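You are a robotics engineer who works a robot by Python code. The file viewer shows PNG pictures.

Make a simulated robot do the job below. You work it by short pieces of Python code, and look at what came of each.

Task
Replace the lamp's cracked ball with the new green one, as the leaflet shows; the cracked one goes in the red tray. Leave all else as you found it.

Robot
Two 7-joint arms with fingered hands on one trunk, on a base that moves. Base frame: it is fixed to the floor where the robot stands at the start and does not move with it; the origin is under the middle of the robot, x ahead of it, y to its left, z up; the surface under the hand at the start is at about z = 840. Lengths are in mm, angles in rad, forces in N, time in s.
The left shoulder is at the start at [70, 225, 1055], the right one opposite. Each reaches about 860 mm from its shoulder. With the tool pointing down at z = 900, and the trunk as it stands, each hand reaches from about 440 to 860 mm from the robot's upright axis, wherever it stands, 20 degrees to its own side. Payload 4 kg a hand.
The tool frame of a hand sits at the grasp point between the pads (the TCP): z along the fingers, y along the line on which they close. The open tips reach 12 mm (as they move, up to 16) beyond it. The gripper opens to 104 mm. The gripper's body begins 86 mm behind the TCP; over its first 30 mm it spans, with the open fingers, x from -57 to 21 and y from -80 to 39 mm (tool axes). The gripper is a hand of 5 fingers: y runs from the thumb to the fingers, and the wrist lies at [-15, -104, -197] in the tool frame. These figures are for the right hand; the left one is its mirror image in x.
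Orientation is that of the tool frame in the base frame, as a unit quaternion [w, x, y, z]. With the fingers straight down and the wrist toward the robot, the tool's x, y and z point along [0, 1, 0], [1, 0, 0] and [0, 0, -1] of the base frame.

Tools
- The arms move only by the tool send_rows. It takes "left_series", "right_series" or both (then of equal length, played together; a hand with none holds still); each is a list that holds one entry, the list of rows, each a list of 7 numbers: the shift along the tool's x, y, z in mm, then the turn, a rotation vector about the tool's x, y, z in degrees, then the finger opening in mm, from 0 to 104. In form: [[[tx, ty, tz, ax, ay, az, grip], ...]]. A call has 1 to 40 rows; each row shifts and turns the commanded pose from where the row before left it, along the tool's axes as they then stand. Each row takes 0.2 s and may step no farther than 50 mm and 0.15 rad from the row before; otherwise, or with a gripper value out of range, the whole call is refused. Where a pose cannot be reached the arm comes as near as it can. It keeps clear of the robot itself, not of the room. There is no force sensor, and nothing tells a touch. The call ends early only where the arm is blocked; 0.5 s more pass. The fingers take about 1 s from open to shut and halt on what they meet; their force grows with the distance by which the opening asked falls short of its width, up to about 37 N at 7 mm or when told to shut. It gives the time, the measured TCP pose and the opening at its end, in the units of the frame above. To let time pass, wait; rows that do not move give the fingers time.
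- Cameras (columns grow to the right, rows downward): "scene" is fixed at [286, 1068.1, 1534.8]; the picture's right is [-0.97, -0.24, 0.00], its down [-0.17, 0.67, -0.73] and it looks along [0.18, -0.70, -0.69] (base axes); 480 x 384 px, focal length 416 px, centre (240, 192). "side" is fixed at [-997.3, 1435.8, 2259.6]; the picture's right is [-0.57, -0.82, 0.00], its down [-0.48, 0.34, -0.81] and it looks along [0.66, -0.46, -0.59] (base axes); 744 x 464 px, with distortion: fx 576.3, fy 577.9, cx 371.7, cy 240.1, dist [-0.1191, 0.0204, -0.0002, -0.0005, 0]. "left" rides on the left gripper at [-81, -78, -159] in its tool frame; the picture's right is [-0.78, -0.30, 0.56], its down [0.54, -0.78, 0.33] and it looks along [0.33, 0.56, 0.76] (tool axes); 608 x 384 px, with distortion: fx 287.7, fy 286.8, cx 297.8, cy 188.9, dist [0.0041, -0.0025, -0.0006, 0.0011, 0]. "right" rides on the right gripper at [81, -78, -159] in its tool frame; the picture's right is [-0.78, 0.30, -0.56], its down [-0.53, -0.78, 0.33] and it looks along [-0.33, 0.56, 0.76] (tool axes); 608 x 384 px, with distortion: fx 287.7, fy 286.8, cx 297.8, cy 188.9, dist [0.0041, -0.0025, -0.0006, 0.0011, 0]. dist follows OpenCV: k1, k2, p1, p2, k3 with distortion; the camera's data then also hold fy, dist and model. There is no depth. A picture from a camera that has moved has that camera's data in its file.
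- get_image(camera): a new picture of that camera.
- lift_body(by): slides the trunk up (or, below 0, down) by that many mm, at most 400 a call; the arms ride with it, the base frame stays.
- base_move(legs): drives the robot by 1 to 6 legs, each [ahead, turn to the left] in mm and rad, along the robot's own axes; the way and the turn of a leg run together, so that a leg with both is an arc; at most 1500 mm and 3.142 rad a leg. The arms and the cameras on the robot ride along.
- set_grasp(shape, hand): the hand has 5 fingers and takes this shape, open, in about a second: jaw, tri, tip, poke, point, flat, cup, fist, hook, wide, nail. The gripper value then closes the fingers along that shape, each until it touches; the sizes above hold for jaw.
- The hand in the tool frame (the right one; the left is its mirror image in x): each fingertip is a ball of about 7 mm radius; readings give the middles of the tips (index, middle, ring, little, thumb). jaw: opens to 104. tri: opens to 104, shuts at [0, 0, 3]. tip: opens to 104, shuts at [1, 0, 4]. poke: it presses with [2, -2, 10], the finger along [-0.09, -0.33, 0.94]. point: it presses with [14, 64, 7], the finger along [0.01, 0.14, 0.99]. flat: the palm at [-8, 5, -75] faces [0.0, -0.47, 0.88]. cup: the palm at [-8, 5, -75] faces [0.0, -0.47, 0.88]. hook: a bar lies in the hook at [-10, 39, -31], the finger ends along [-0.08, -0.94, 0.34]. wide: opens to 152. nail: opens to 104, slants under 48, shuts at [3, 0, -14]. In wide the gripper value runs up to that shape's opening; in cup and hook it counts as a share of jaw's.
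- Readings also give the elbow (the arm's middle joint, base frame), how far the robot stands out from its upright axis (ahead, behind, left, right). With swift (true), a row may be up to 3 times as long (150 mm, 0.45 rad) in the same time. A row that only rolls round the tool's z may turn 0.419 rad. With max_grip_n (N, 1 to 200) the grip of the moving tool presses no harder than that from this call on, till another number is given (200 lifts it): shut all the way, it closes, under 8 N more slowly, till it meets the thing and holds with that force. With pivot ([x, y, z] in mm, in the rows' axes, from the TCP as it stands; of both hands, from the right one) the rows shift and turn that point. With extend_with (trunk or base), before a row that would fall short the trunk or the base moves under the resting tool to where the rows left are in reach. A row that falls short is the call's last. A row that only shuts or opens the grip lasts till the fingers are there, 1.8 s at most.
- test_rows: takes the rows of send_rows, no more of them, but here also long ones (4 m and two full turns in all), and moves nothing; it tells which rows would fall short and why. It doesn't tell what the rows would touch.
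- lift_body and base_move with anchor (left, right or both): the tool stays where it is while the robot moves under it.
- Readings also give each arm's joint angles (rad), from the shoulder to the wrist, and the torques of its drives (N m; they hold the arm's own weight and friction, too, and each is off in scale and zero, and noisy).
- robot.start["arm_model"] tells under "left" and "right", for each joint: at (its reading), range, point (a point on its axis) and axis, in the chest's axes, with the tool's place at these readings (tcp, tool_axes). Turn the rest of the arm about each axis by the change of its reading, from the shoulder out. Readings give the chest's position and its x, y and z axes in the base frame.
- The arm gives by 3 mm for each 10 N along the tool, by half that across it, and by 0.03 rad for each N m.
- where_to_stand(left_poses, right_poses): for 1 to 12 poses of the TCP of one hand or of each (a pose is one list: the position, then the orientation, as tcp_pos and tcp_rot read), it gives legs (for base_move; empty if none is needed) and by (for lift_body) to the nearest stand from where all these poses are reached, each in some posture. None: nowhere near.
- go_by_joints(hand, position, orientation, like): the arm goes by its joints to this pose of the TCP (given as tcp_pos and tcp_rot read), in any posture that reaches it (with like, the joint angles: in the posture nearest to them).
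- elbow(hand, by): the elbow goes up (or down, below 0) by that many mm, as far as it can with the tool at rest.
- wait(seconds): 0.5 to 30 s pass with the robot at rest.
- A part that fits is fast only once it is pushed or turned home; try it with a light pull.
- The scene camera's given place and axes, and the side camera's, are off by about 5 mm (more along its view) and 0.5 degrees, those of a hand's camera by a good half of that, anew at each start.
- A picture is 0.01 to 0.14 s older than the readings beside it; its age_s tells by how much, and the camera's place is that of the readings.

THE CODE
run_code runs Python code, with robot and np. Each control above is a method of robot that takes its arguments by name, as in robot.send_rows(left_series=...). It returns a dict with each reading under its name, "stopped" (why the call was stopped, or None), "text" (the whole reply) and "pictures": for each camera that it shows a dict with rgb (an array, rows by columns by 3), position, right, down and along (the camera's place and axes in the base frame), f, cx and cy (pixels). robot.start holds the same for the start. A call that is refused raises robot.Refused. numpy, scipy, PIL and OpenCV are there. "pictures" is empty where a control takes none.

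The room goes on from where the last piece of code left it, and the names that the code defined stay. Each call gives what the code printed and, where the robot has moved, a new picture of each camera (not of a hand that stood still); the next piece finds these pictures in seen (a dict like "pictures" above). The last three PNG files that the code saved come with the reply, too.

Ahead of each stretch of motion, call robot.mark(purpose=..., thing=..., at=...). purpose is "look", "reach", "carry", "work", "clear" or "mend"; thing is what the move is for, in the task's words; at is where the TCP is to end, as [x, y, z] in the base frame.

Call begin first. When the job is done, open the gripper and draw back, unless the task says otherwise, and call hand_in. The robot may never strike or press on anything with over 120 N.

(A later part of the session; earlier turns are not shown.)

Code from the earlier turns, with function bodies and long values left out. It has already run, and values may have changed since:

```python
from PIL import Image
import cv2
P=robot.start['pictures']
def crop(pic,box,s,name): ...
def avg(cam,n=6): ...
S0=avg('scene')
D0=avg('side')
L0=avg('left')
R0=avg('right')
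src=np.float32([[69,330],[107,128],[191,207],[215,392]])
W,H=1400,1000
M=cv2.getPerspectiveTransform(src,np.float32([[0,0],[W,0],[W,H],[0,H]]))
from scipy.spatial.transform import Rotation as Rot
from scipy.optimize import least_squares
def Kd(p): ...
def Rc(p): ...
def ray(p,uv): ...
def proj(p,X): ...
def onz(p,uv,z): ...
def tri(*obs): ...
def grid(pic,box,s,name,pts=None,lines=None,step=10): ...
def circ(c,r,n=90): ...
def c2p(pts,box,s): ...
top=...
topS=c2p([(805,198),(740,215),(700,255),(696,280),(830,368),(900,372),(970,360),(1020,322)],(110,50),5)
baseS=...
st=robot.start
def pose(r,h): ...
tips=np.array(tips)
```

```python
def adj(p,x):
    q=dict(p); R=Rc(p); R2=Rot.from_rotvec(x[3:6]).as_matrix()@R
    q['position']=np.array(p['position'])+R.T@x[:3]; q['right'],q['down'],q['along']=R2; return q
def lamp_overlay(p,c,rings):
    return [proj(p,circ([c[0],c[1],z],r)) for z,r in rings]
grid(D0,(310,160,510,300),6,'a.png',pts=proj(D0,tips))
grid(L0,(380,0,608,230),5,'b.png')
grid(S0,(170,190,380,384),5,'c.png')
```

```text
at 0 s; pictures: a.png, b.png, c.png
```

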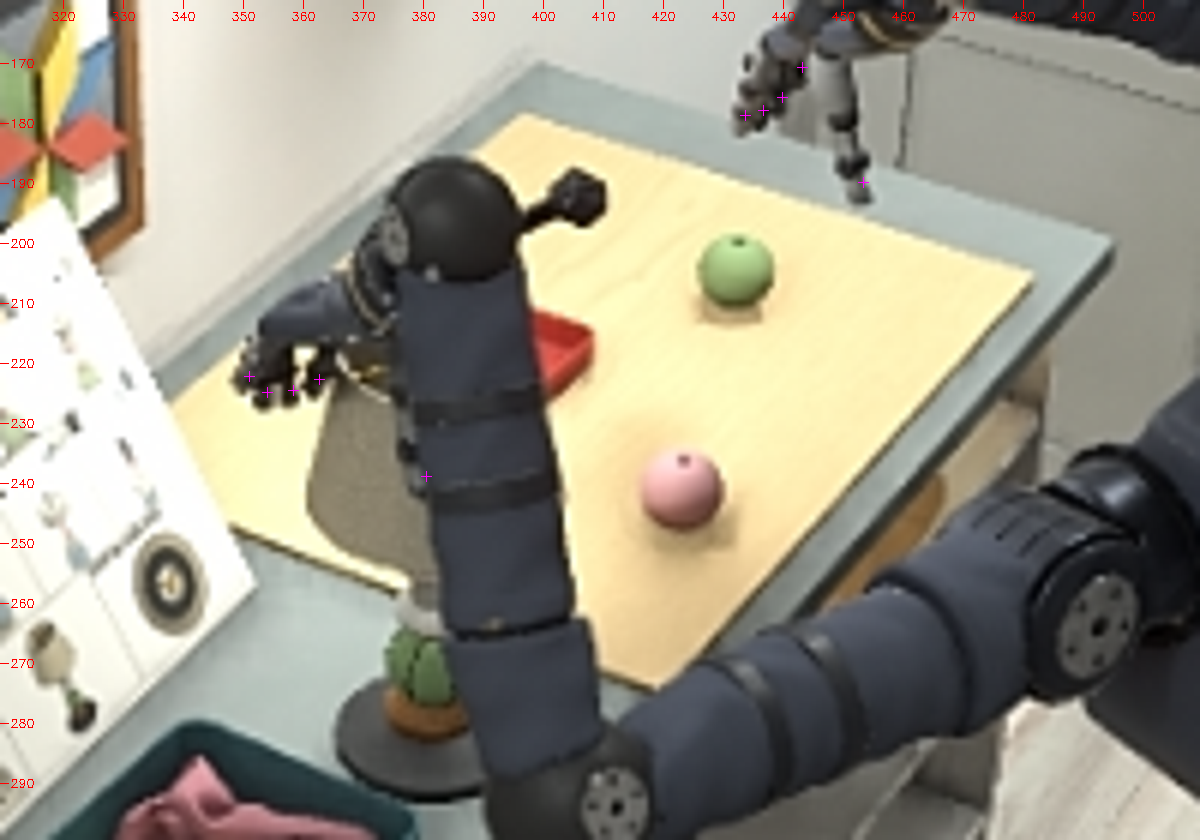

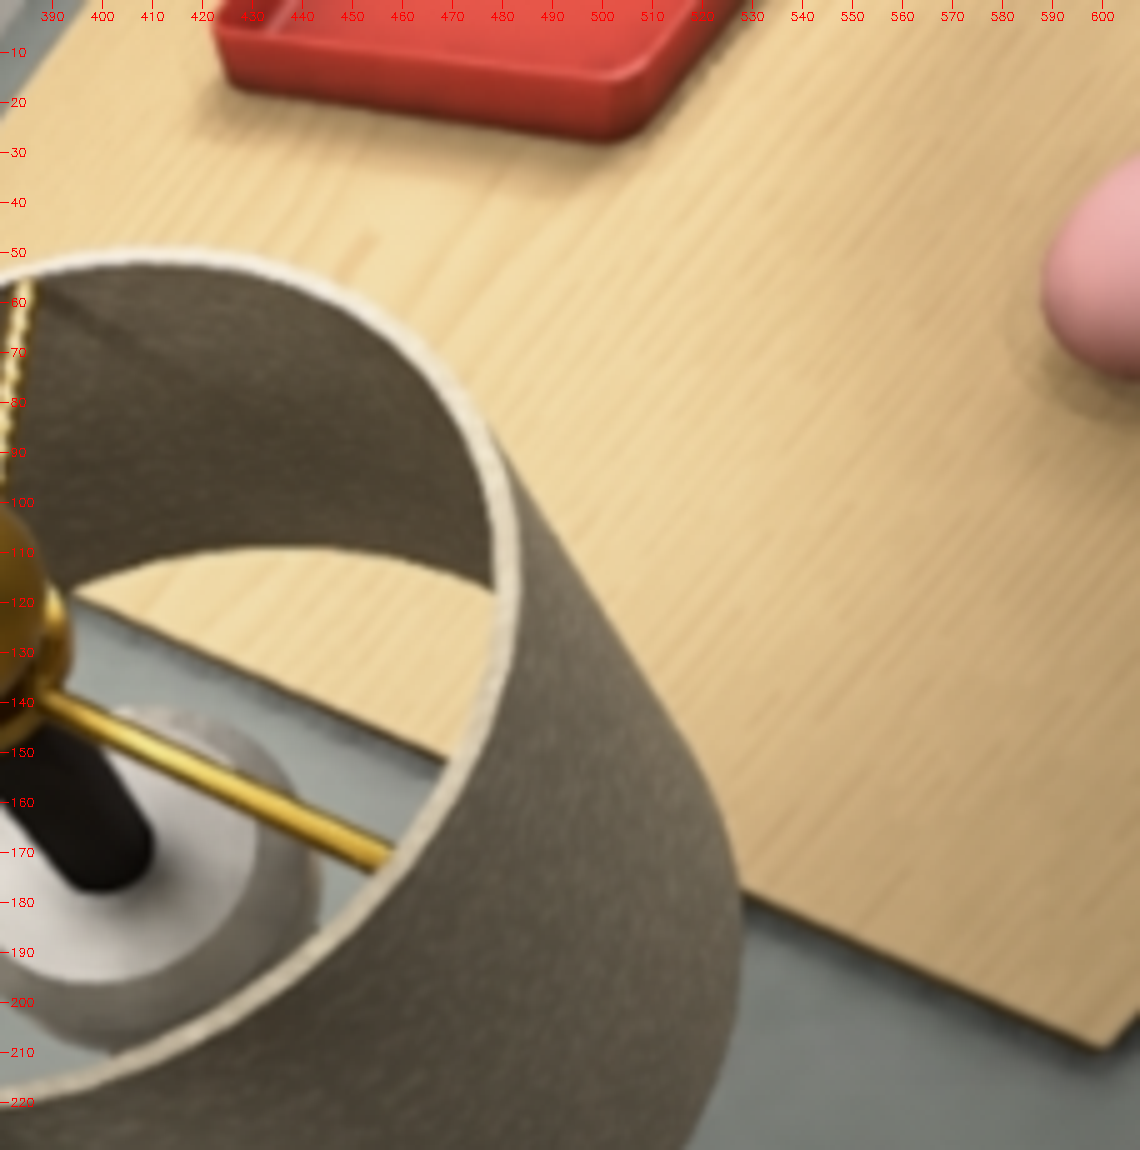

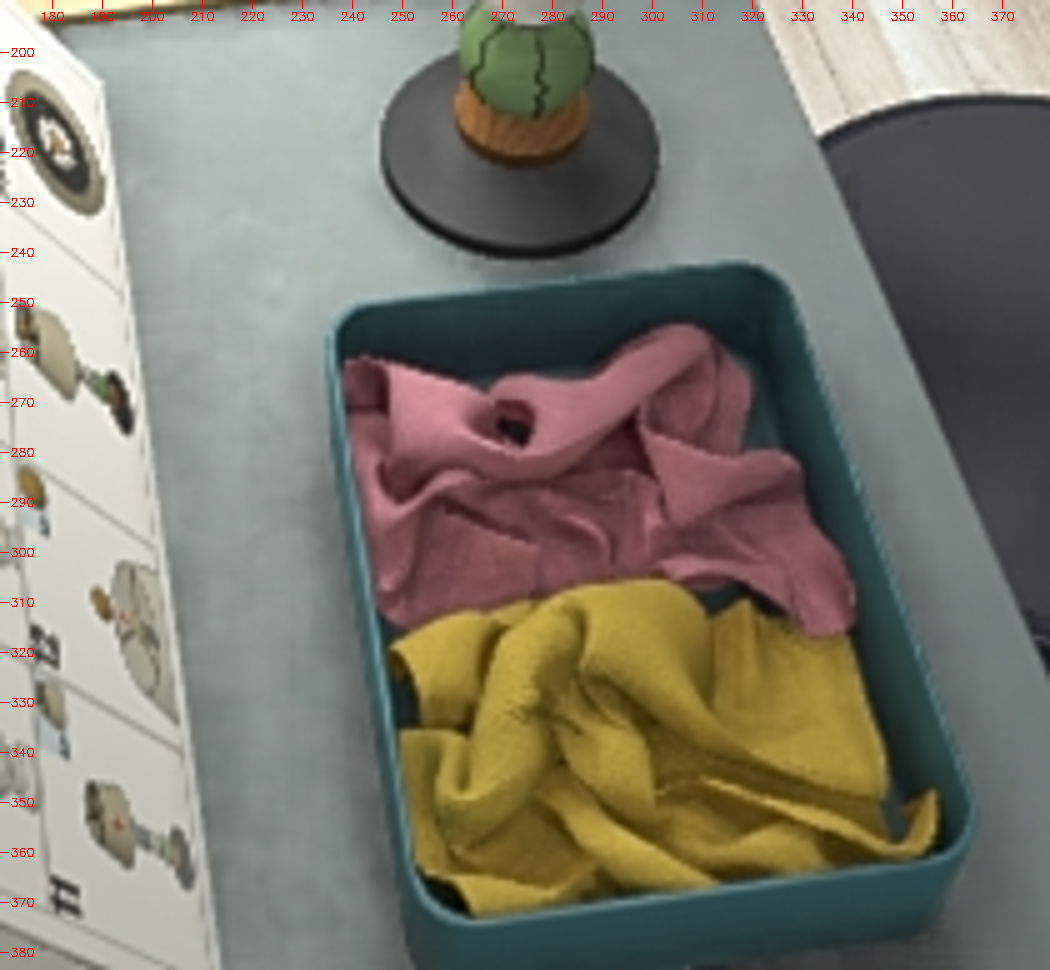

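```python
cams={'S':S0,'D':D0,'L':L0,'R':R0}
pts0={'c1':[315,295,840],'c2':[543,-255,840],'c3':[969,-80,840],'g':[649,-44,868],'gh':[649,-44,896],'t2':[540,-320,835],'t3':[1020,-120,835],'k1':[640,215,865],'k2':[780,275,865]}
obs=[('c1','S',(305.8,178.5)),('c1','D',(418.8,273.5)),('c1','L',(600,208.5)),
('c2','S',(260.2,64.6)),('c2','D',(481.5,205)),('c2','R',(360.3,337.5)),
('c3','S',(125.5,75.2)),('c3','D',(396.8,178.3)),('c3','R',(337.3,100.3)),
('g','S',(213.2,84.5)),('g','D',(432.2,204.7)),('g','R',(281.2,208.5)),
('gh','S',(212.8,77)),('gh','D',(432.4,199.9)),('gh','R',(290.5,203)),
('t2','S',(262,53.7)),('t2','D',(495,198.8)),('t2','R',(398.5,350.5)),
('k1','S',(205.3,131.3)),('k1','L',(503.5,14.5)),('k1','R',(81,126)),
('k2','S',(151.5,137)),('k2','L',(423.5,5.5)),('k2','R',(109,30))]
known=[(tips[4],'S',(329,144.8)),(tips[9],'S',(269.7,43.5)),(tips[9],'D',(452.5,191.3)),(tips[1],'D',(353.5,225.5)),(tips[2],'D',(358,225.4)),
(tips[5],'R',(305,171.5)),(tips[6],'R',(321.5,183)),(tips[7],'R',(340,192.5)),(tips[0],'L',(285.5,169)),(tips[1],'L',(269.5,181)),(tips[2],'L',(251,189))]
names=list(pts0)
def unpack(x):
    C={k:adj(cams[k],x[6*i:6*i+6]) for i,k in enumerate('SDLR')}
    Pn={n:x[24+3*i:27+3*i] for i,n in enumerate(names)}
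    return C,Pn,x[24+3*len(names):]
def res(x):
    C,Pn,l=unpack(x); r=[]
    for i,k in enumerate('SDLR'):
        s=(5,0.009) if k in 'SD' else (3,0.005)
        r+=list(x[6*i:6*i+3]/s[0])+list(x[6*i+3:6*i+6]/s[1])
    for n,k,uv in obs: r+=list((proj(C[k],Pn[n])-uv)/(0.5 if n[0]!='k' else 1.2))
    for X,k,uv in known: r+=list((proj(C[k],X)-uv)/(0.8 if k in 'SD' else 2))
    r+=[(Pn['c1'][2]-Pn['c2'][2])/0.5,(Pn['c1'][2]-Pn['c3'][2])/0.5,(Pn['k1'][2]-Pn['k2'][2])/0.5]
    cx,cy,zt,rt,rb=l
    for k,uv,s in(('L',top,0.5),('S',topS,1)):
        Q=onz(C[k],uv,zt); r+=list((np.hypot(Q[:,0]-cx,Q[:,1]-cy)-rt)/s)
    Q=onz(C['S'],baseS,Pn['c1'][2]+2); r+=list((np.hypot(Q[:,0]-cx,Q[:,1]-cy)-rb)/2)
    return np.array(r)
x0=np.r_[np.zeros(24),np.ravel([pts0[n] for n in names]),370,435,1135,57,62]
f=least_squares(res,x0,x_scale=np.r_[np.tile([1,1,1,.002,.002,.002],4),np.ones(len(x0)-24)])
C,Pn,l=unpack(f.x); print(f.cost,l); print(Pn)
CAL={k:f.x[6*i:6*i+6] for i,k in enumerate('SDLR')}
for k in CAL: print(k,CAL[k][:3],np.degrees(CAL[k][3:]))
for n,k,uv in obs: print(n,k,proj(C[k],Pn[n])-uv,end='; ')
```

```text
58.77929741334435 [ 368.06  435.51 1137.52   57.33   60.8 ]
{'c1': array([315.57, 289.5 , 849.21]), 'c2': array([ 546.4 , -261.29,  849.25]), 'c3': array([967.43, -83.73, 849.21]), 'g': array([649.56, -47.39, 874.98]), 'gh': array([649.45, -46.57, 900.96]), 't2': array([ 558.47, -358.84,  842.08]), 't3': array([ -1929.6 , -20415.15,   9004.77]), 'k1': array([600.84, 198.57, 877.55]), 'k2': array([728.72, 253.66, 877.57])}
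S [ 1.88 -2.45 12.47] [ 0.44  0.01 -0.33]
D [ 0.94  2.11 -4.11] [-0.15 -0.08  0.4 ]
L [-0.52  3.14 -3.93] [ 0.09 -0.08 -0.06]
R [2.37 1.03 0.11] [ 0.2  -0.01 -0.01]
c1 S [-0.03  0.23]; c1 D [0.76 0.61]; c1 L [-0.11 -0.17]; c2 S [-0.24 -0.08]; c2 D [0.25 0.16]; c2 R [-0.07  0.01]; c3 S [ 0.05 -0.13]; c3 D [-0.41 -0.32]; c3 R [-0.1  0.2]; g S [0.12 0.27]; g D [-0.05 -0.4 ]; g R [0.02 0.01]; gh S [0.06 0.26]; gh D [ 0.01 -0.45]; gh R [-0.01  0.02]; t2 S [ 0.22 -0.01]; t2 D [-0.19  0.33]; t2 R [ 0.14 -0.08]; k1 S [-0.91  0.31]; k1 L [1.07 0.12]; k1 R [-0.18 -0.57]; k2 S [ 0.02 -0.14]; k2 L [-0.05  0.36]; k2 R [0.15 0.03];
at 0 s; pictures: none, as the robot has not moved
```

```python
AM=robot.start['arm_model']
def fk(h,q):
    m=AM[h]; R=np.eye(3); t=np.zeros(3); pts=[]
    for i in range(7):
        a=np.array(m['axis'][i]); a=a/np.linalg.norm(a); p=np.array(m['point'][i])
        pts.append(R@p+t)
        Ri=Rot.from_rotvec(a*(q[i]-m['at'][i])).as_matrix(); ti=p-Ri@p
        t=R@ti+t; R=R@Ri
    return R@np.array(m['tcp'])+t, R@np.array(m['tool_axes']).T, np.array(pts)
def Rz(d): return Rot.from_euler('z',d,degrees=True).as_matrix()
def Rtool(psi,th,h='right'):
    t=np.radians(th)*(1 if h=='right' else -1)
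    return Rz(psi)@np.array([[0,np.cos(t),np.sin(t)],[1,0,0],[0,np.sin(t),-np.cos(t)]]).T
def ik(h,p,R,head=0,cp=(0,0,1055.6),q0=None,w=0.3):
    m=AM[h]; rg=np.array(m['range']); q0=np.array(m['at'] if q0 is None else q0)
    B=Rz(head); pc=B.T@(np.array(p)-cp); Rr=B.T@R
    def f(q):
        a,b,_=fk(h,q); return np.r_[a-pc,200*Rot.from_matrix(b@Rr.T).as_rotvec(),w*(q-q0)]
    s=least_squares(f,np.clip(q0,rg[:,0]+.06,rg[:,1]-.06),bounds=(rg[:,0]+.05,rg[:,1]-.05))
    pts=fk(h,s.x)[2]@B.T+cp
    return s.x,np.linalg.norm(s.fun[:6]),pts[3],pts[5],np.minimum(s.x-rg[:,0],rg[:,1]-s.x).min()
Uv=np.array([0.386,-0.922,0]);Vv=np.array([0.922,0.386,0]);C1=Pn['c1']*[1,1,0]
def B(u,v,z): return C1+u*Uv+v*Vv+[0,0,z]
for nm,uv,z in [('leaflet br',(190,206),842),('box',(236,255),905),('box',(326,243),905)]:
    X=onz(C['S'],uv,z); print(nm,X,(X-C1)@Uv,(X-C1)@Vv)
print('leaflet top r',tri((C['S'],(106.5,129)),(C['D'],(318.5,193)),(C['L'],(235.5,16))))
for head in (0,20,30,40):
  for psi in (30,50,70):
    o=[]
    for p,ps in [((368,435,890),psi),((368,435,1260),psi),(B(60,60,855),psi),(B(85,270,960),psi),((650,-47,875),psi-30),(B(264,297,885),psi-15)]:
        q,e,el,wr,mg=ik('right',p,Rtool(ps,30),head); o.append('%5.1f/%.2f'%(e,mg))
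    print(head,psi,o)
```

```text
leaflet br [562.47 437.9  842.  ] -41.519792412118534 284.92074307241677
box [412.02 595.64 905.  ] -245.03100061828547 207.09189071552763
box [251.6  526.81 905.  ] -243.49834375771965 32.617833034187825
leaflet top r (array([ 681.56,  509.3 , 1101.88]), [array([-4.85, -7.29]), array([1.16, 0.95]), array([1.74, 9.7 ])])
0 30 [' 55.1/0.05', ' 71.0/0.05', '  0.0/0.36', '  9.9/0.05', '  0.0/0.73', '  0.0/0.32']
0 50 [' 52.2/0.05', ' 76.9/0.05', '  0.0/0.36', ' 33.5/0.05', '  0.0/0.37', ' 16.6/0.05']
0 70 [' 65.5/0.05', ' 95.0/0.05', '  0.0/0.11', ' 84.8/0.05', ' 24.7/0.05', ' 72.5/0.05']
20 30 ['  0.0/0.22', '  4.7/0.05', '  0.0/0.41', '  0.0/0.56', '  0.0/0.61', '  0.0/0.77']
20 50 ['  0.0/0.26', '  9.9/0.05', '  0.0/0.59', '  0.0/0.21', '  0.0/0.56', '  0.0/0.26']
20 70 ['  0.0/0.18', ' 28.3/0.05', '  0.0/0.37', ' 42.9/0.05', '  5.9/0.05', ' 37.6/0.05']
30 30 ['  0.0/0.41', '  0.0/0.19', '  0.0/0.32', '  0.0/0.81', '  0.0/0.49', '  0.0/0.78']
30 50 ['  0.0/0.49', '  0.0/0.19', '  0.0/0.44', '  0.0/0.36', '  0.0/0.57', '  0.0/0.37']
30 70 ['  0.0/0.44', '  2.2/0.05', '  0.0/0.49', ' 25.0/0.05', '  3.2/0.05', ' 25.4/0.05']
40 30 ['  0.0/0.38', '  0.0/0.32', '  0.0/0.18', '  0.0/0.79', '  0.0/0.40', '  0.0/0.79']
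40 50 ['  0.0/0.62', '  0.0/0.41', '  0.0/0.29', '  0.0/0.47', '  0.0/0.19', '  0.0/0.45']
40 70 ['  0.0/0.61', '  0.0/0.36', '  0.0/0.46', ' 10.2/0.05', '  5.1/0.05', ' 17.6/0.05']
at 0 s; pictures: none, as the robot has not moved
```

```python
ROD=np.array([368,435.5,0.])
def handeye(pic,r,h):
    p,R=pose(r,h); return R.T@(pic['position']-p), Rc(pic)@R
HE={'left':(np.array([-81,-78,-159.]),None),'right':None}
HE={h:handeye(P[h],st,h) for h in('left','right')}; print(HE)
def campose(h,p,R,base=None):
    q=dict(P[h]); t,A=HE[h]; q['position']=p+R@t; q['right'],q['down'],q['along']=A@R.T; return q
maskL=np.zeros((384,608),np.uint8); cv2.fillPoly(maskL,[np.array([(0,235),(60,230),(150,150),(210,125),(260,140),(300,165),(330,230),(350,345),(320,384),(0,384)])],1)
dtL=cv2.distanceTransform(1-maskL,cv2.DIST_L2,3)
handpts=np.array([[x,y,z] for x in(-24,58) for y,z in((10,10),(-15,10),(45,-40),(45,-80),(-60,-60),(-70,-120))],float)
HEAD=32; best=[]
rng=np.random.default_rng(0)
for it in range(6000):
    d=rng.uniform(200,280); az=rng.uniform(110,165); zc=rng.uniform(1040,1130)
    c=ROD+[d*np.cos(np.radians(az)),d*np.sin(np.radians(az)),zc]
    al=-np.array([np.cos(np.radians(az)),np.sin(np.radians(az)),0]); rt=np.array([0,0,1.]); dn=np.cross(al,rt)
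    A=Rot.from_euler('xyz',[rng.uniform(0,28),rng.uniform(-20,20),rng.uniform(-70,30)],degrees=True).as_matrix()@np.array([rt,dn,al])
    R=A.T@HE['left'][1]; p=c-R@HE['left'][0]
    cam=campose('left',p,R); uv=proj(cam,np.array([ROD+[0,0,z] for z in np.linspace(875,1215,12)]))
    edge=min(uv[:,0].min(),608-uv[:,0].max(),uv[:,1].min(),384-uv[:,1].max())
    if edge<30: continue
    mk=dtL[uv[:,1].astype(int),uv[:,0].astype(int)].min()
    if mk<35: continue
    hp=p+handpts@R.T; cl=np.hypot(*(hp-ROD)[:,:2].T).min()
    if cl<110: continue
    best.append((d,az,zc,edge,mk,cl,p,R,hp[:,2].min()))
print(len(best))
out=[]
for b in sorted(best,key=lambda b:b[0])[:40]:
    q,e,el,wr,mg=ik('left',b[6],b[7],HEAD)
    if e<1: out.append((b,q)); print(len(out)-1,np.round(b[:6],0),'p',b[6].round(),'low',round(b[8]),'el',el.round(),'wr',wr.round(),'mg %.2f'%mg,'turn %.0f'%np.degrees(Rot.from_matrix(b[7]@Rtool(HEAD,0).T).magnitude()))
```

```text
{'left': (array([ -81.4,  -78. , -157.3]), array([[-0.78, -0.29,  0.56],
       [ 0.53, -0.78,  0.33],
       [ 0.33,  0.56,  0.76]])), 'right': (array([  81.3,  -77.4, -158. ]), array([[-0.77,  0.3 , -0.56],
       [-0.54, -0.78,  0.33],
       [-0.33,  0.56,  0.76]]))}
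26
0 [ 265.  154. 1068.   35.   76.  117.] p [ 213.  380. 1037.] low 937 el [-196.  440.  842.] wr [ 62. 537. 986.] mg 0.36 turn 116
1 [ 270.  131. 1083.   32.   40.  111.] p [ 229.  454. 1042.] low 943 el [-105.  484.  851.] wr [ 109.  641. 1013.] mg 0.47 turn 114
2 [ 270.  155. 1100.   31.   69.  125.] p [ 208.  385. 1048.] low 953 el [-227.  467.  900.] wr [  49.  540. 1024.] mg 0.33 turn 111
3 [ 271.  155. 1109.   43.   69.  123.] p [ 215.  388. 1063.] low 965 el [-244.  475.  936.] wr [  44.  530. 1040.] mg 0.29 turn 115
4 [ 271.  127. 1125.   68.   58.  114.] p [ 216.  462. 1092.] low 992 el [-53. 497. 864.] wr [ 135.  665. 1045.] mg 0.30 turn 115
5 [ 271.  155. 1119.   31.   69.  129.] p [ 205.  386. 1059.] low 966 el [-240.  478.  937.] wr [  44.  541. 1046.] mg 0.33 turn 109
6 [ 272.  124. 1066.   45.   68.  113.] p [ 220.  469. 1055.] low 950 el [-60. 481. 844.] wr [140. 668. 992.] mg 0.28 turn 122
7 [ 273.  138. 1082.   63.   46.  113.] p [ 218.  436. 1048.] low 948 el [-133.  473.  846.] wr [  94.  616. 1003.] mg 0.46 turn 115
8 [ 273.  118. 1102.   35.   76.  118.] p [ 210.  487. 1088.] low 988 el [  8. 489. 865.] wr [ 185.  696. 1013.] mg 0.05 turn 122
9 [ 273.  140. 1068.   32.   79.  118.] p [ 210.  426. 1056.] low 951 el [-167.  472.  860.] wr [ 82. 599. 996.] mg 0.34 turn 123
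10 [ 274.  149. 1047.   33.   70.  116.] p [ 206.  397. 1058.] low 954 el [-132.  408.  788.] wr [ 89. 554. 950.] mg 0.42 turn 125
11 [ 274.  138. 1071.   68.   49.  113.] p [ 217.  434. 1046.] low 944 el [-137.  466.  840.] wr [ 92. 611. 991.] mg 0.45 turn 118
12 [ 275.  128. 1041.   50.   43.  111.] p [ 220.  462. 1015.] low 916 el [-57. 459. 819.] wr [137. 661. 954.] mg 0.26 turn 116
13 [ 276.  120. 1073.   55.   67.  115.] p [ 213.  481. 1078.] low 975 el [-10. 471. 838.] wr [172. 679. 982.] mg 0.18 turn 127
14 [ 278.  154. 1082.   34.   57.  110.] p [ 235.  405. 1090.] low 983 el [-244.  468.  923.] wr [  48.  507. 1021.] mg 0.22 turn 134
15 [ 279.  145. 1096.   60.   59.  118.] p [ 216.  419. 1073.] low 970 el [-196.  477.  886.] wr [  65.  576. 1022.] mg 0.34 turn 120
16 [ 279.  132. 1097.   41.   74.  119.] p [ 225.  456. 1071.] low 973 el [-160.  505.  907.] wr [  85.  630. 1052.] mg 0.38 turn 122
17 [ 279.  118. 1116.   31.   84.  127.] p [ 202.  493. 1098.] low 997 el [ -6. 503. 881.] wr [ 178.  704. 1029.] mg 0.05 turn 121
18 [ 279.  140. 1049.   47.   54.  116.] p [ 206.  428. 1055.] low 954 el [-105.  432.  800.] wr [106. 600. 953.] mg 0.37 turn 125
19 [ 280.  159. 1075.   53.   57.  116.] p [ 235.  391. 1052.] low 951 el [-271.  461.  954.] wr [  32.  478. 1020.] mg 0.11 turn 129
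20 [ 280.  150. 1112.   50.   62.  120.] p [ 219.  407. 1089.] low 986 el [-238.  481.  941.] wr [  48.  544. 1044.] mg 0.22 turn 122
at 0 s; pictures: none, as the robot has not moved
```

```python
PSI=32
Rr=Rtool(PSI,30)
rp=np.array([[81,-78,-159],[100,-78,-159],[81,-100,-159],[0,-60,0],[20,-80,-100],[20,70,-40],[6,60,0],[-15,-140,-197]],float)@Rr.T
sweep=np.vstack([ROD+[0,0,z]+rp for z in np.arange(890,1230,20)])
best=[]
for it in range(40000):
    d=rng.uniform(220,310); az=rng.uniform(95,165); zc=rng.uniform(1060,1170)
    c=ROD+[d*np.cos(np.radians(az)),d*np.sin(np.radians(az)),zc]
    al=-np.array([np.cos(np.radians(az)),np.sin(np.radians(az)),0]); rt=np.array([0,0,1.]); dn=np.cross(al,rt)
    A=Rot.from_euler('xyz',[rng.uniform(-25,30),rng.uniform(-30,30),rng.uniform(-180,180)],degrees=True).as_matrix()@np.array([rt,dn,al])
    R=A.T@HE['left'][1]; p=c-R@HE['left'][0]
    hp=p+handpts@R.T; cl=np.hypot(*(hp-ROD)[:,:2].T).min()
    if cl<112 or hp[:,2].min()<940: continue
    cs=np.linalg.norm(hp[:,None]-sweep[None],axis=2).min()
    if cs<55: continue
    cam=campose('left',p,R); uv=proj(cam,np.array([ROD+[0,0,z] for z in np.linspace(880,1210,12)]))
    edge=min(uv[:,0].min(),608-uv[:,0].max(),uv[:,1].min(),384-uv[:,1].max())
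    if edge<22: continue
    mk=dtL[uv[:,1].astype(int),uv[:,0].astype(int)].min()
    if mk<30: continue
    best.append((d,az,zc,edge,mk,cl,cs,p,R))
print(len(best)); out=[]
for b in sorted(best,key=lambda b:b[0])[:120]:
    q,e,el,wr,mg=ik('left',b[7],b[8],HEAD)
    if e<1 and mg>0.2: out.append((b,q)); print(len(out)-1,np.round(b[:7],0),'p',b[7].round(),'el',el.round(),'wr',wr.round(),'mg %.2f'%mg,'turn %.0f'%np.degrees(Rot.from_matrix(b[8]@Rtool(HEAD,0).T).magnitude()))
```

```text
390
0 [ 269.  154. 1158.   27.   93.  139.   64.] p [ 202.  386. 1097.] el [-248.  490.  985.] wr [  35.  535. 1104.] mg 0.31 turn 113
1 [ 272.  122. 1100.   58.   60.  116.   83.] p [ 233.  476. 1066.] el [-59. 502. 872.] wr [ 133.  675. 1044.] mg 0.26 turn 117
2 [ 274.  142. 1100.   73.   47.  113.   66.] p [ 217.  424. 1065.] el [-154.  474.  857.] wr [  82.  596. 1019.] mg 0.44 turn 114
3 [ 276.  151. 1063.   29.   47.  112.  116.] p [ 320.  586. 1076.] el [ -9. 512. 895.] wr [ 115.  618. 1160.] mg 0.51 turn 103
4 [ 277.  154. 1123.   46.   69.  131.   58.] p [ 215.  395. 1072.] el [-255.  476.  958.] wr [  32.  525. 1066.] mg 0.26 turn 117
5 [ 280.  145. 1079.   28.   40.  117.   75.] p [ 209.  418. 1049.] el [-131.  447.  819.] wr [ 87. 594. 985.] mg 0.47 turn 113
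6 [ 280.  141. 1159.   54.   68.  122.   80.] p [ 202.  425. 1139.] el [-142.  500.  887.] wr [  84.  603. 1074.] mg 0.28 turn 118
7 [ 280.  148. 1066.   35.   85.  128.   70.] p [ 207.  406. 1045.] el [-231.  464.  899.] wr [  47.  557. 1001.] mg 0.30 turn 122
8 [ 281.  131. 1073.   35.   57.  121.   94.] p [ 203.  457. 1053.] el [-67. 468. 829.] wr [129. 655. 981.] mg 0.33 turn 118
9 [ 281.  132. 1138.   25.   43.  129.   97.] p [ 200.  463. 1077.] el [-68. 501. 869.] wr [ 117.  669. 1054.] mg 0.26 turn 106
10 [ 282.  152. 1152.   53.   72.  124.   58.] p [ 220.  412. 1099.] el [-251.  488.  986.] wr [  27.  522. 1120.] mg 0.27 turn 124
11 [ 282.  127. 1094.   51.   34.  122.   88.] p [ 227.  475. 1047.] el [-80. 492. 859.] wr [ 116.  667. 1025.] mg 0.33 turn 112
12 [ 282.  144. 1071.   22.   43.  117.  109.] p [ 332.  594. 1068.] el [ 13. 517. 914.] wr [ 139.  633. 1173.] mg 0.36 turn 112
13 [ 283.  155. 1117.   24.   66.  124.   64.] p [ 203.  385. 1103.] el [-158.  448.  829.] wr [  69.  543. 1019.] mg 0.37 turn 117
14 [ 283.  133. 1112.   40.   81.  127.   81.] p [ 216.  457. 1078.] el [-172.  512.  929.] wr [  77.  632. 1070.] mg 0.34 turn 120
15 [ 283.  153. 1166.   35.   77.  143.   73.] p [ 201.  407. 1092.] el [-251.  487.  982.] wr [  20.  534. 1127.] mg 0.31 turn 115
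16 [ 283.  146. 1088.   55.   63.  122.   70.] p [ 211.  417. 1072.] el [-202.  468.  879.] wr [  59.  570. 1013.] mg 0.32 turn 122
17 [ 283.  135. 1165.   31.   62.  116.   73.] p [ 228.  452. 1141.] el [-185.  521.  968.] wr [  72.  611. 1117.] mg 0.24 turn 124
18 [ 284.  122. 1080.   31.   72.  122.  107.] p [ 211.  484. 1094.] el [-38. 481. 845.] wr [149. 677. 998.] mg 0.28 turn 129
19 [ 285.  126. 1083.   66.   58.  127.   98.] p [ 211.  477. 1052.] el [-63. 488. 852.] wr [ 128.  679. 1006.] mg 0.23 turn 116
20 [ 285.  137. 1132.   42.   60.  117.   82.] p [ 229.  461. 1070.] el [-229.  512. 1041.] wr [  59.  595. 1125.] mg 0.32 turn 124
21 [ 286.  135. 1133.   64.   44.  125.   87.] p [ 207.  451. 1096.] el [-105.  494.  865.] wr [  98.  641. 1048.] mg 0.41 turn 113
22 [ 286.  143. 1121.   43.   54.  116.   72.] p [ 228.  445. 1065.] el [-245.  496. 1004.] wr [  43.  566. 1097.] mg 0.41 turn 124
23 [ 286.  142. 1071.   54.   72.  129.   87.] p [ 196.  426. 1052.] el [-161.  460.  844.] wr [ 75. 603. 986.] mg 0.34 turn 119
24 [ 286.  144. 1132.   55.   64.  118.   66.] p [ 225.  436. 1091.] el [-246.  496. 1002.] wr [  40.  562. 1104.] mg 0.33 turn 127
25 [ 287.  153. 1128.   58.   55.  123.   57.] p [ 223.  410. 1096.] el [-256.  477.  963.] wr [  31.  522. 1074.] mg 0.25 turn 125
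26 [ 287.  127. 1155.   83.   32.  119.   89.] p [ 228.  475. 1132.] el [-60. 506. 878.] wr [ 118.  662. 1079.] mg 0.45 turn 118
27 [ 288.  148. 1109.   45.   39.  134.   71.] p [ 211.  425. 1053.] el [-240.  483.  949.] wr [  42.  572. 1043.] mg 0.32 turn 113
28 [ 288.  135. 1108.   25.   36.  120.   86.] p [ 207.  452. 1105.] el [-55. 464. 825.] wr [ 127.  637. 1008.] mg 0.37 turn 122
29 [ 288.  158. 1129.   74.   40.  114.  103.] p [ 289.  553. 1088.] el [  9. 522. 923.] wr [ 109.  624. 1199.] mg 0.28 turn 87
30 [ 288.  134. 1091.   24.   97.  138.  102.] p [ 184.  450. 1080.] el [-119.  484.  856.] wr [  99.  644. 1008.] mg 0.25 turn 122
31 [ 289.  158. 1069.   61.   46.  124.   62.] p [ 212.  388. 1049.] el [-196.  413.  818.] wr [ 46. 521. 980.] mg 0.29 turn 118
32 [ 289.  139. 1113.   46.   87.  125.   78.] p [ 218.  448. 1074.] el [-237.  505. 1024.] wr [  49.  590. 1110.] mg 0.25 turn 130
33 [ 289.  143. 1117.   34.   79.  127.   75.] p [ 216.  439. 1069.] el [-247.  495. 1001.] wr [  38.  571. 1100.] mg 0.36 turn 126
34 [ 289.  128. 1080.   86.   33.  122.   89.] p [ 229.  476. 1054.] el [-96. 486. 853.] wr [ 108.  659. 1011.] mg 0.45 turn 119
35 [ 289.  164. 1089.   50.   62.  124.  111.] p [ 274.  570. 1062.] el [-209.  522. 1077.] wr [  80.  583. 1172.] mg 0.53 turn 83
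at 0 s; pictures: none, as the robot has not moved
```

```python
def obs_pose(d,az,zc,e):
    c=ROD+[d*np.cos(np.radians(az)),d*np.sin(np.radians(az)),zc]
    al=-np.array([np.cos(np.radians(az)),np.sin(np.radians(az)),0]); rt=np.array([0,0,1.]); dn=np.cross(al,rt)
    A=Rot.from_euler('xyz',e,degrees=True).as_matrix()@np.array([rt,dn,al])
    R=A.T@HE['left'][1]; return c-R@HE['left'][0],R
def rate(p,R):
    hp=p+handpts@R.T; cam=campose('left',p,R); uv=proj(cam,np.array([ROD+[0,0,z] for z in np.linspace(850,1240,14)]))
    return np.hypot(*(hp-ROD)[:,:2].T).min().round(),np.linalg.norm(hp[:,None]-sweep[None],axis=2).min().round(),uv[[0,4,8,10,13]].round().tolist()
for e in ([-18,-8,-20],[-18,8,-20],[18,8,-20],[18,-8,-20],[18,8,20],[-18,8,20],[18,-8,20],[-18,-8,20]):
    p,R=obs_pose(275,132,1115,e); print(e,p.round(),rate(p,R),['%.1f/%.2f'%(lambda s:(s[1],s[4]))(ik('left',p,R,HEAD,(0,0,z))) for z in(1055,1105,1155)])
for z in (1055,1105,1155):
    o=[]
    for p,ps,th in [((368,435,890),32,30),((368,435,1230),32,30),((368,435,1270),32,0),(B(60,60,855),32,30),(B(85,270,960),32,0),((650,-47,875),10,30),(B(264,297,885),22,30)]:
        q,e,el,wr,mg=ik('right',p,Rtool(ps,th),HEAD,(0,0,z)); o.append('%5.1f/%.2f'%(e,mg))
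    print(z,o)
```

```text
[-18, -8, -20] [ 332.  516. 1131.] (np.float64(51.0), np.float64(58.0), [[-26.0, 422.0], [129.0, 359.0], [266.0, 302.0], [328.0, 276.0], [414.0, 241.0]]) ['0.0/0.68', '0.0/0.63', '0.0/0.58']
[-18, 8, -20] [ 329.  517. 1078.] (np.float64(64.0), np.float64(75.0), [[120.0, 341.0], [224.0, 309.0], [342.0, 272.0], [407.0, 252.0], [512.0, 219.0]]) ['0.0/0.70', '0.0/0.68', '0.0/0.64']
[18, 8, -20] [ 229.  455. 1078.] (np.float64(103.0), np.float64(77.0), [[63.0, 186.0], [164.0, 144.0], [278.0, 97.0], [341.0, 71.0], [443.0, 28.0]]) ['0.0/0.33', '0.0/0.27', '0.0/0.20']
[18, -8, -20] [ 230.  453. 1131.] (np.float64(89.0), np.float64(54.0), [[-101.0, 217.0], [59.0, 167.0], [200.0, 123.0], [264.0, 103.0], [353.0, 75.0]]) ['0.0/0.43', '0.0/0.45', '0.0/0.38']
[18, 8, 20] [ 231.  453. 1102.] (np.float64(111.0), np.float64(70.0), [[120.0, 36.0], [224.0, 69.0], [342.0, 106.0], [407.0, 126.0], [513.0, 159.0]]) ['0.0/0.39', '0.0/0.44', '0.0/0.51']
[-18, 8, 20] [ 332.  516. 1102.] (np.float64(45.0), np.float64(57.0), [[63.0, 191.0], [164.0, 233.0], [278.0, 280.0], [341.0, 306.0], [443.0, 349.0]]) ['0.0/0.57', '0.0/0.58', '0.0/0.62']
[18, -8, 20] [ 230.  456. 1155.] (np.float64(106.0), np.float64(74.0), [[-27.0, -46.0], [129.0, 19.0], [266.0, 76.0], [328.0, 101.0], [414.0, 137.0]]) ['0.0/0.23', '0.0/0.26', '0.0/0.31']
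[-18, -8, 20] [ 329.  518. 1155.] (np.float64(41.0), np.float64(57.0), [[-101.0, 160.0], [59.0, 211.0], [200.0, 255.0], [264.0, 275.0], [353.0, 303.0]]) ['0.0/0.57', '0.0/0.58', '0.0/0.62']
1055 ['  0.0/0.42', '  0.0/0.28', ' 29.5/0.05', '  0.0/0.30', '  0.0/0.53', '  0.0/0.55', '  0.0/0.80']
1105 ['  0.0/0.33', '  0.0/0.33', ' 13.0/0.05', '  0.0/0.28', '  0.0/0.59', '  0.0/0.57', '  0.0/0.81']
1155 ['  0.0/0.25', '  0.0/0.37', '  0.0/0.05', '  0.0/0.16', '  0.0/0.61', '  0.0/0.62', '  0.0/0.81']
at 0 s; pictures: none, as the robot has not moved
```

```python
from scipy.spatial.transform import Slerp
LAST={'r':st}
def upd(r):
    LAST['r']=r
    if r.get('stopped'): print('STOPPED',r['stopped'])
    return r
def cur(h): return pose(LAST['r'],h)
def show(h='right'):
    r=LAST['r']; p,R=pose(r,h); print(h,'t',r['time'],'p',p,'open',r[h+'_opening'],'q',r[h+'_joint angles'],'el',r[h+'_elbow'],'chest',r['chest position'])
robot.mark(purpose='reach',thing='lamp finial',at=[427,310,1133])
upd(robot.lift_body(by=80))
r=upd(robot.base_move(legs=[[0,np.radians(35)]]))
print(r['text'])
```

```text
time: 3.7
left_tcp_pos: [-18.2, 612.1, 1208.1]
left_tcp_rot: [0.0, 0.461, 0.887, 0.0]
left_opening: 104.0
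left_shape: jaw
left_fingertips: [[-6.5, 57.9, 3.0], [11.4, 59.0, 4.4], [28.5, 60.3, 0.1], [43.0, 56.5, -19.1], [-0.1, -58.6, 1.6]]
left_joint angles: [-0.145, 1.525, 1.189, 1.772, 1.62, -1.965, 0.171]
left_joint torques: [4.26, 16.28, 4.27, -0.31, -0.2, 0.58, 0.06]
left_elbow: [-256.5, 500.2, 1140.1]
right_tcp_pos: [426.6, 310.5, 1132.3]
right_tcp_rot: [0.001, 0.461, 0.887, 0.0]
right_opening: 103.6
right_shape: jaw
right_fingertips: [[6.4, 58.4, 3.4], [-10.1, 59.0, 4.6], [-27.9, 59.1, 0.1], [-42.7, 57.4, -19.7], [0.2, -58.8, 2.2]]
right_joint angles: [1.763, 0.246, -1.183, 1.674, -2.0, 1.859, -1.864]
right_joint torques: [16.06, -0.43, 6.93, -0.76, -0.69, -0.34, 0.02]
right_elbow: [480.6, -9.7, 1203.5]
trunk travel left (down, up): [-630.0, 310.0]
robot x, y, heading: [2.2, 0.5, 0.616]
stands out: [603.0, 270.0, 611.0, 356.0]
chest position: [0.6, -0.8, 1134.0]
chest axes: [[0.8175, 0.5759, -0.0003], [-0.5759, 0.8175, 0.0003], [0.0004, -0.0001, 1.0]]
at 4 s; pictures: scene, right, left, side
```

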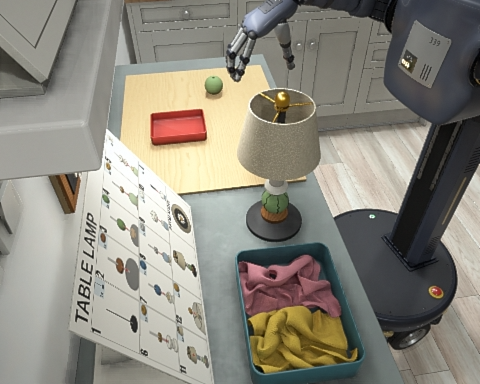

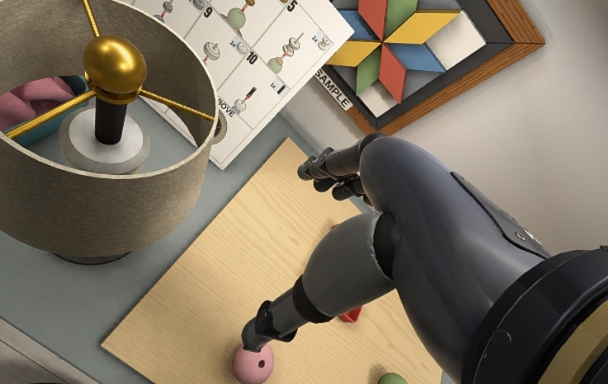

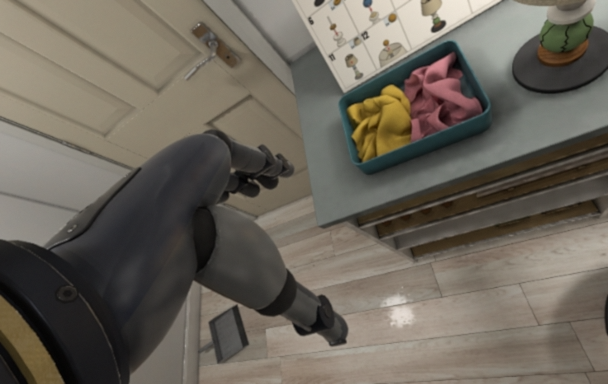

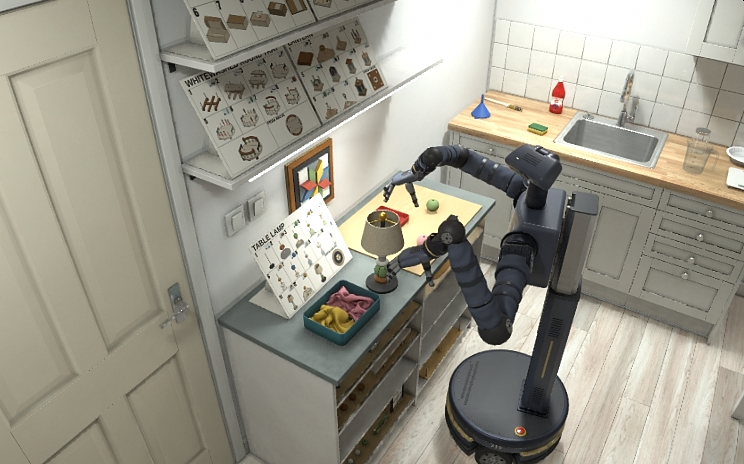

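```python
S1=avg('scene');R1=avg('right');L1=avg('left'); r1=LAST['r']
for h,p in(('right',R1),('left',L1)): print(h,handeye(p,r1,h)[0], Rot.from_matrix(handeye(p,r1,h)[1]@HE[h][1].T).as_rotvec()*1000)
grid(R1,(0,0,240,270),4.5,'a.png')
grid(R1,(130,0,370,180),5,'b.png')
grid(L1,(490,0,608,110),8,'c.png')
```

```text
right [  81.87  -78.04 -159.62] [-0.15  1.9  -3.55]
left [ -81.2   -78.04 -157.1 ] [-0.72  1.29 -1.4 ]
at 4 s; pictures: a.png, b.png, c.png
```

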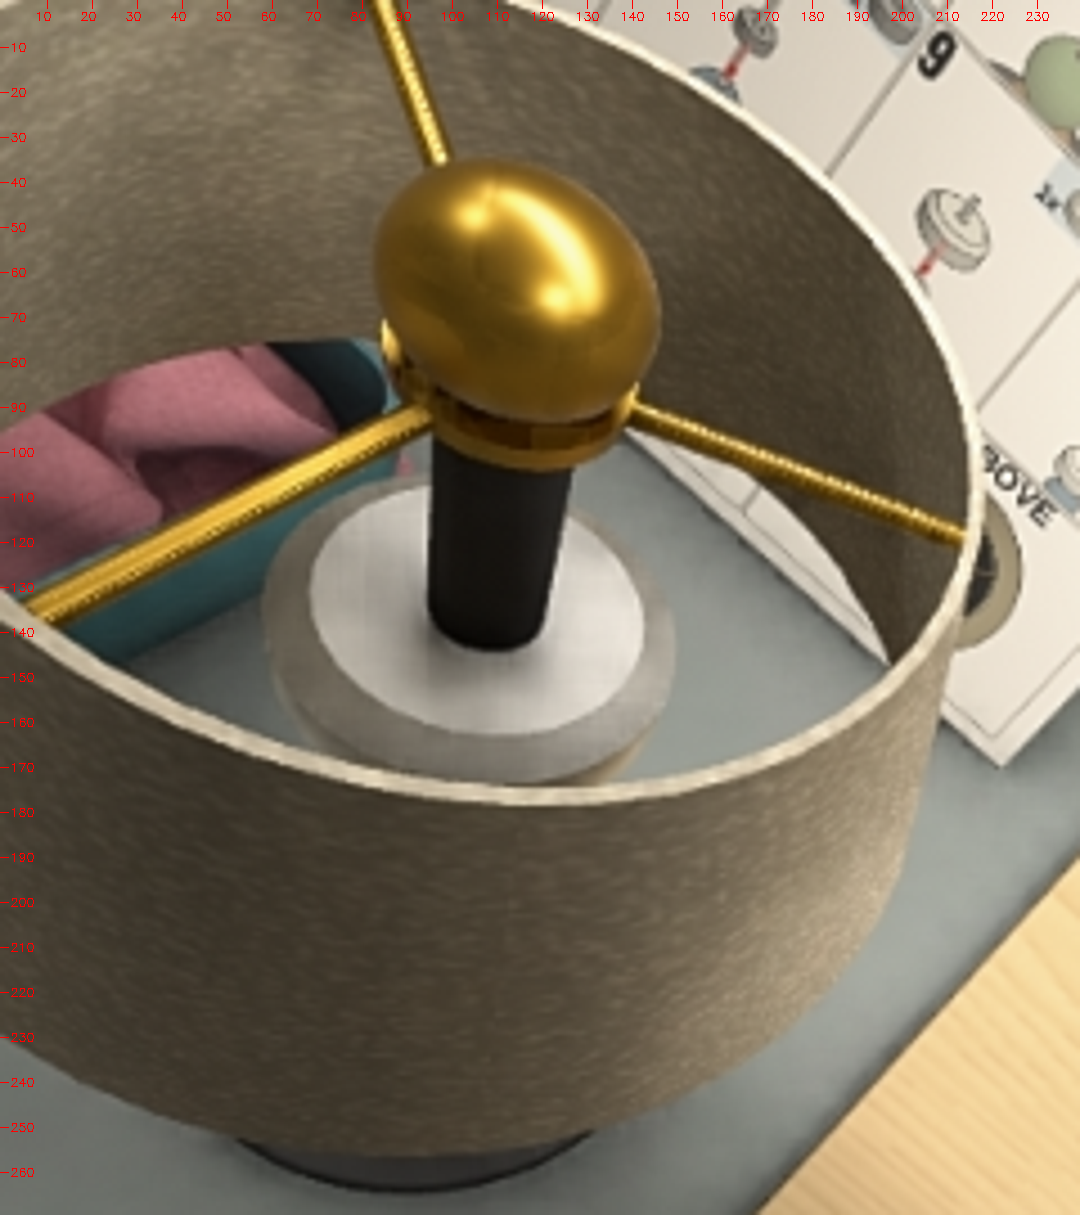

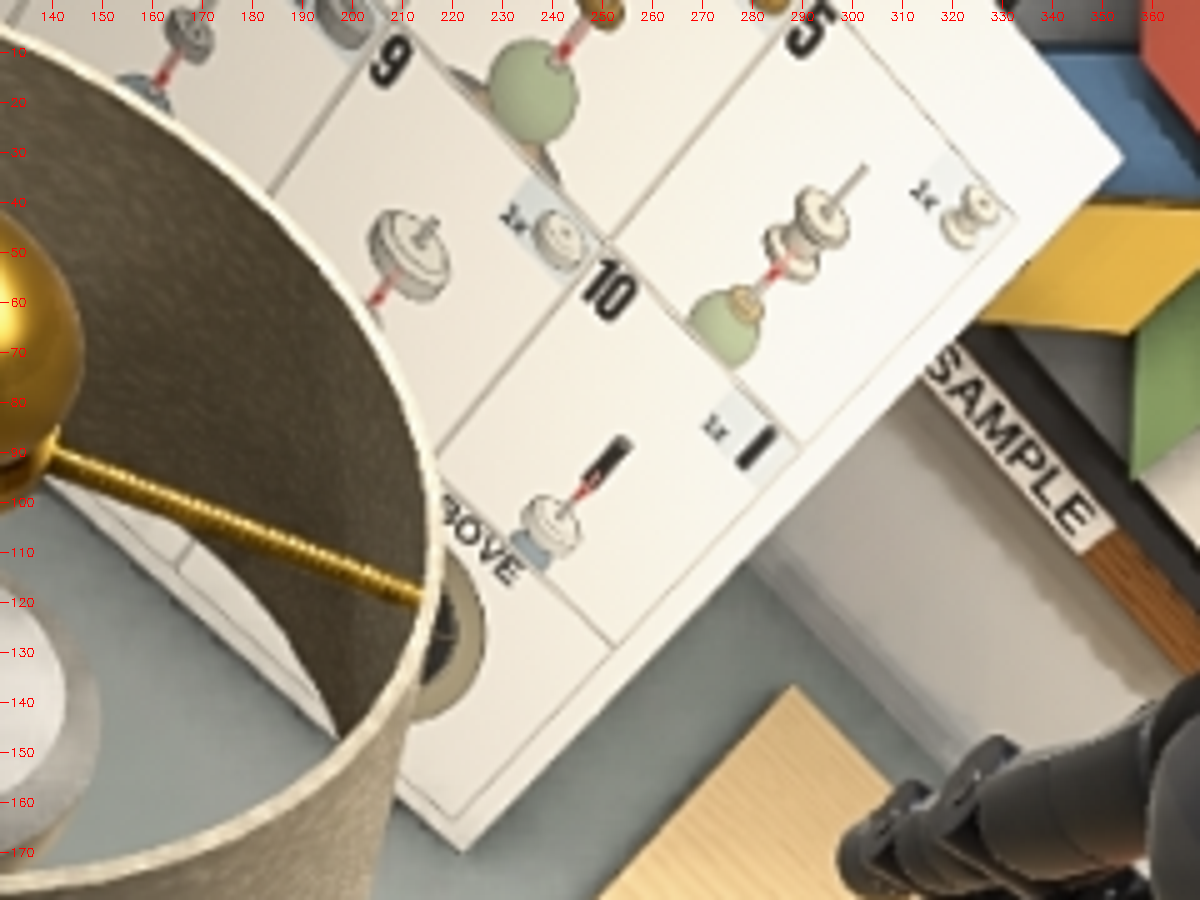

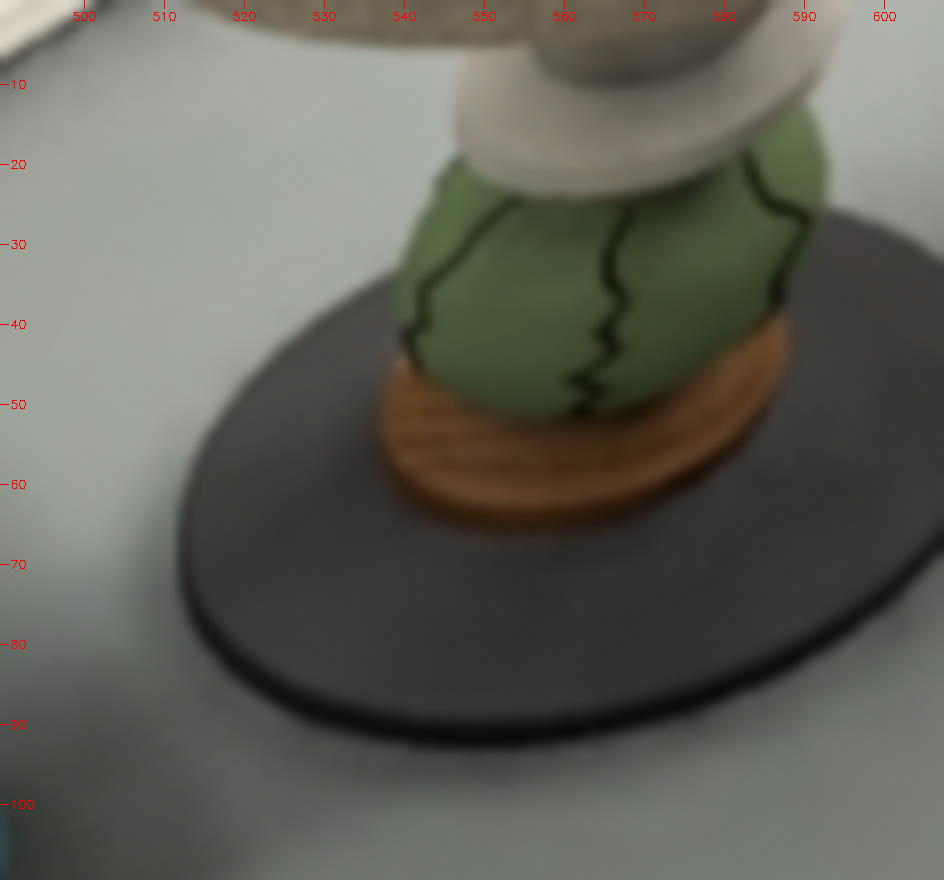

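```python
def plan(p0,R0,g0,wps,acc=9.0,rc=30):
    """wps: list of dict(p,R,g,v,rc). returns sampled poses, one per 0.2 s row"""
    ps=[np.array(p0,float)];Rs=[R0];gs=[g0];vs=[];rcs=[0]
    for w in wps:
        ps.append(np.array(w.get('p',ps[-1]),float));Rs.append(w.get('R',Rs[-1]));gs.append(w.get('g',gs[-1]));vs.append(w.get('v',42));rcs.append(w.get('rc',rc))
    n=len(wps); K=330.
    ang=[Rot.from_matrix(Rs[i].T@Rs[i+1]).magnitude() for i in range(n)]
    ln=[max(np.linalg.norm(ps[i+1]-ps[i]),K*ang[i],1e-3) for i in range(n)]
    S=np.r_[0,np.cumsum(ln)]; s=np.unique(np.r_[np.linspace(0,S[-1],max(int(S[-1]*4),60))])
    Pp=np.array([np.interp(s,S,[p[k] for p in ps]) for k in range(3)]).T
    for i in range(1,n):
        c=min(rcs[i],ln[i-1]/2,ln[i]/2)
        if c<=0: continue
        m=(s>S[i]-c)&(s<S[i]+c); t=((s[m]-S[i]+c)/(2*c))[:,None]
        a=ps[i]+(ps[i-1]-ps[i])*c/ln[i-1]; b=ps[i]+(ps[i+1]-ps[i])*c/ln[i]
        Pp[m]=(1-t)**2*a+2*t*(1-t)*ps[i]+t*t*b
    seg=np.clip(np.searchsorted(S,s,side='right')-1,0,n-1); v=np.array(vs,float)[seg]
    for i in range(1,n):
        d1=ps[i]-ps[i-1];d2=ps[i+1]-ps[i]
        if np.linalg.norm(d1)>1e-6 and np.linalg.norm(d2)>1e-6:
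            th=np.arccos(np.clip(d1@d2/np.linalg.norm(d1)/np.linalg.norm(d2),-1,1)); c=max(min(rcs[i],ln[i-1]/2,ln[i]/2),1)
            if th>0.15:
                j=np.argmin(abs(s-S[i])); v[j]=min(v[j],np.sqrt(1.6*acc*2*c/th))
    v[0]=v[-1]=0.6; ds=np.diff(s)
    for j in range(1,len(s)): v[j]=min(v[j],np.sqrt(v[j-1]**2+2*acc*ds[j-1]))
    for j in range(len(s)-2,-1,-1): v[j]=min(v[j],np.sqrt(v[j+1]**2+2*acc*ds[j]))
    T=np.r_[0,np.cumsum(2*ds/(v[1:]+v[:-1]))]; N=max(int(np.ceil(T[-1])),1)
    return dict(s=s,S=S,T=T,P=Pp,Rs=Rs,gs=gs,N=N)
def sample(pl,N=None):
    N=N or pl['N']; sk=np.interp(np.linspace(0,pl['T'][-1],N+1),pl['T'],pl['s']); sk=np.clip(sk,0,pl['S'][-1])
    Pk=np.array([np.interp(sk,pl['s'],pl['P'][:,k]) for k in range(3)]).T
    Rk=Slerp(pl['S'],Rot.from_matrix(pl['Rs']))(sk).as_matrix(); gk=np.interp(sk,pl['S'],pl['gs'])
    rows=[list(np.r_[Rk[i].T@(Pk[i+1]-Pk[i]),np.degrees(Rot.from_matrix(Rk[i].T@Rk[i+1]).as_rotvec()),gk[i+1]]) for i in range(N)]
    return [[float(x) for x in r] for r in rows]
HEAD=35.1
CMD={'right':[Rz(HEAD)@[527.3,9,1133.5],Rtool(HEAD,0),104.],'left':[Rz(HEAD)@[336.8,511.8,1207.5],Rtool(HEAD,0),104.]}
print(CMD['right'][0],CMD['left'][0])
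LOG=[]
def go(right=None,left=None,test=False,acc=9.0,**kw):
    pl={h:plan(*CMD[h],w,acc=acc) for h,w in(('right',right),('left',left)) if w}
    N=max(p['N'] for p in pl.values()); rows={h:sample(p,N) for h,p in pl.items()}
    if test:
        r=robot.test_rows(**{h+'_series':[rows[h][:40]] for h in rows}); print(N,r['text']); return
    assert N<=40,N
    r=upd(robot.send_rows(**{h+'_series':[rows[h]] for h in rows},**kw))
    for h,p in pl.items():
        CMD[h]=[p['P'][-1].copy(),p['Rs'][-1],p['gs'][-1]]
        pm,Rm=pose(r,h); e=Rot.from_matrix(Rm@CMD[h][1].T).as_rotvec()*1000
        LOG.append((h,CMD[h][0].copy(),CMD[h][1],pm,Rm))
        print(h,'N',N,'t',r['time'],'cmd',CMD[h][0],'meas-cmd',pm-CMD[h][0],'rot mrad',e,'open',r[h+'_opening'])
    return r
robot.mark(purpose='reach',thing='lamp finial',at=[368,435,1152])
r=upd(robot.set_grasp(shape='tip',hand='right')); print(r['right_fingertips'],r['right_opening'],r['right_tcp_pos'])
pO,RO=obs_pose(278,132,1115,[21,6,10]); print(pO,rate(pO,RO))
go(left=[dict(p=pO,R=RO,g=20)],test=True)
```

```text
[ 426.24  310.56 1133.5 ] [ -18.73  612.39 1207.5 ]
[[0.9, 57.8, 4.3], [-8.8, -3.7, -46.0], [-24.1, -7.7, -52.7], [-37.4, -9.6, -57.0], [0.2, -58.8, 2.2]] 103.1 [426.3, 310.6, 1132.4]
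[ 217.69  452.31 1102.4 ] (np.float64(115.0), np.float64(79.0), [[81.0, 49.0], [195.0, 64.0], [319.0, 81.0], [387.0, 90.0], [494.0, 104.0]])
22 left hand would fall short: row 16, 17, 18, 19, 20, 21 (row 16: joint 1, 5 at its end (1 is at the shoulder); short by 9.0 mm and 0.07 rad; another posture of the arm reaches the last pose; with extend_with the robot looks for a place from which the rows are in reach)
left fingertips at the last pose, as now bent (base frame): [[271.0, 440.0, 1081.0], [263.0, 431.0, 1069.0], [254.0, 426.0, 1054.0], [242.0, 435.0, 1035.0], [168.0, 464.0, 1132.0]]
at 5 s; pictures: scene, side
```

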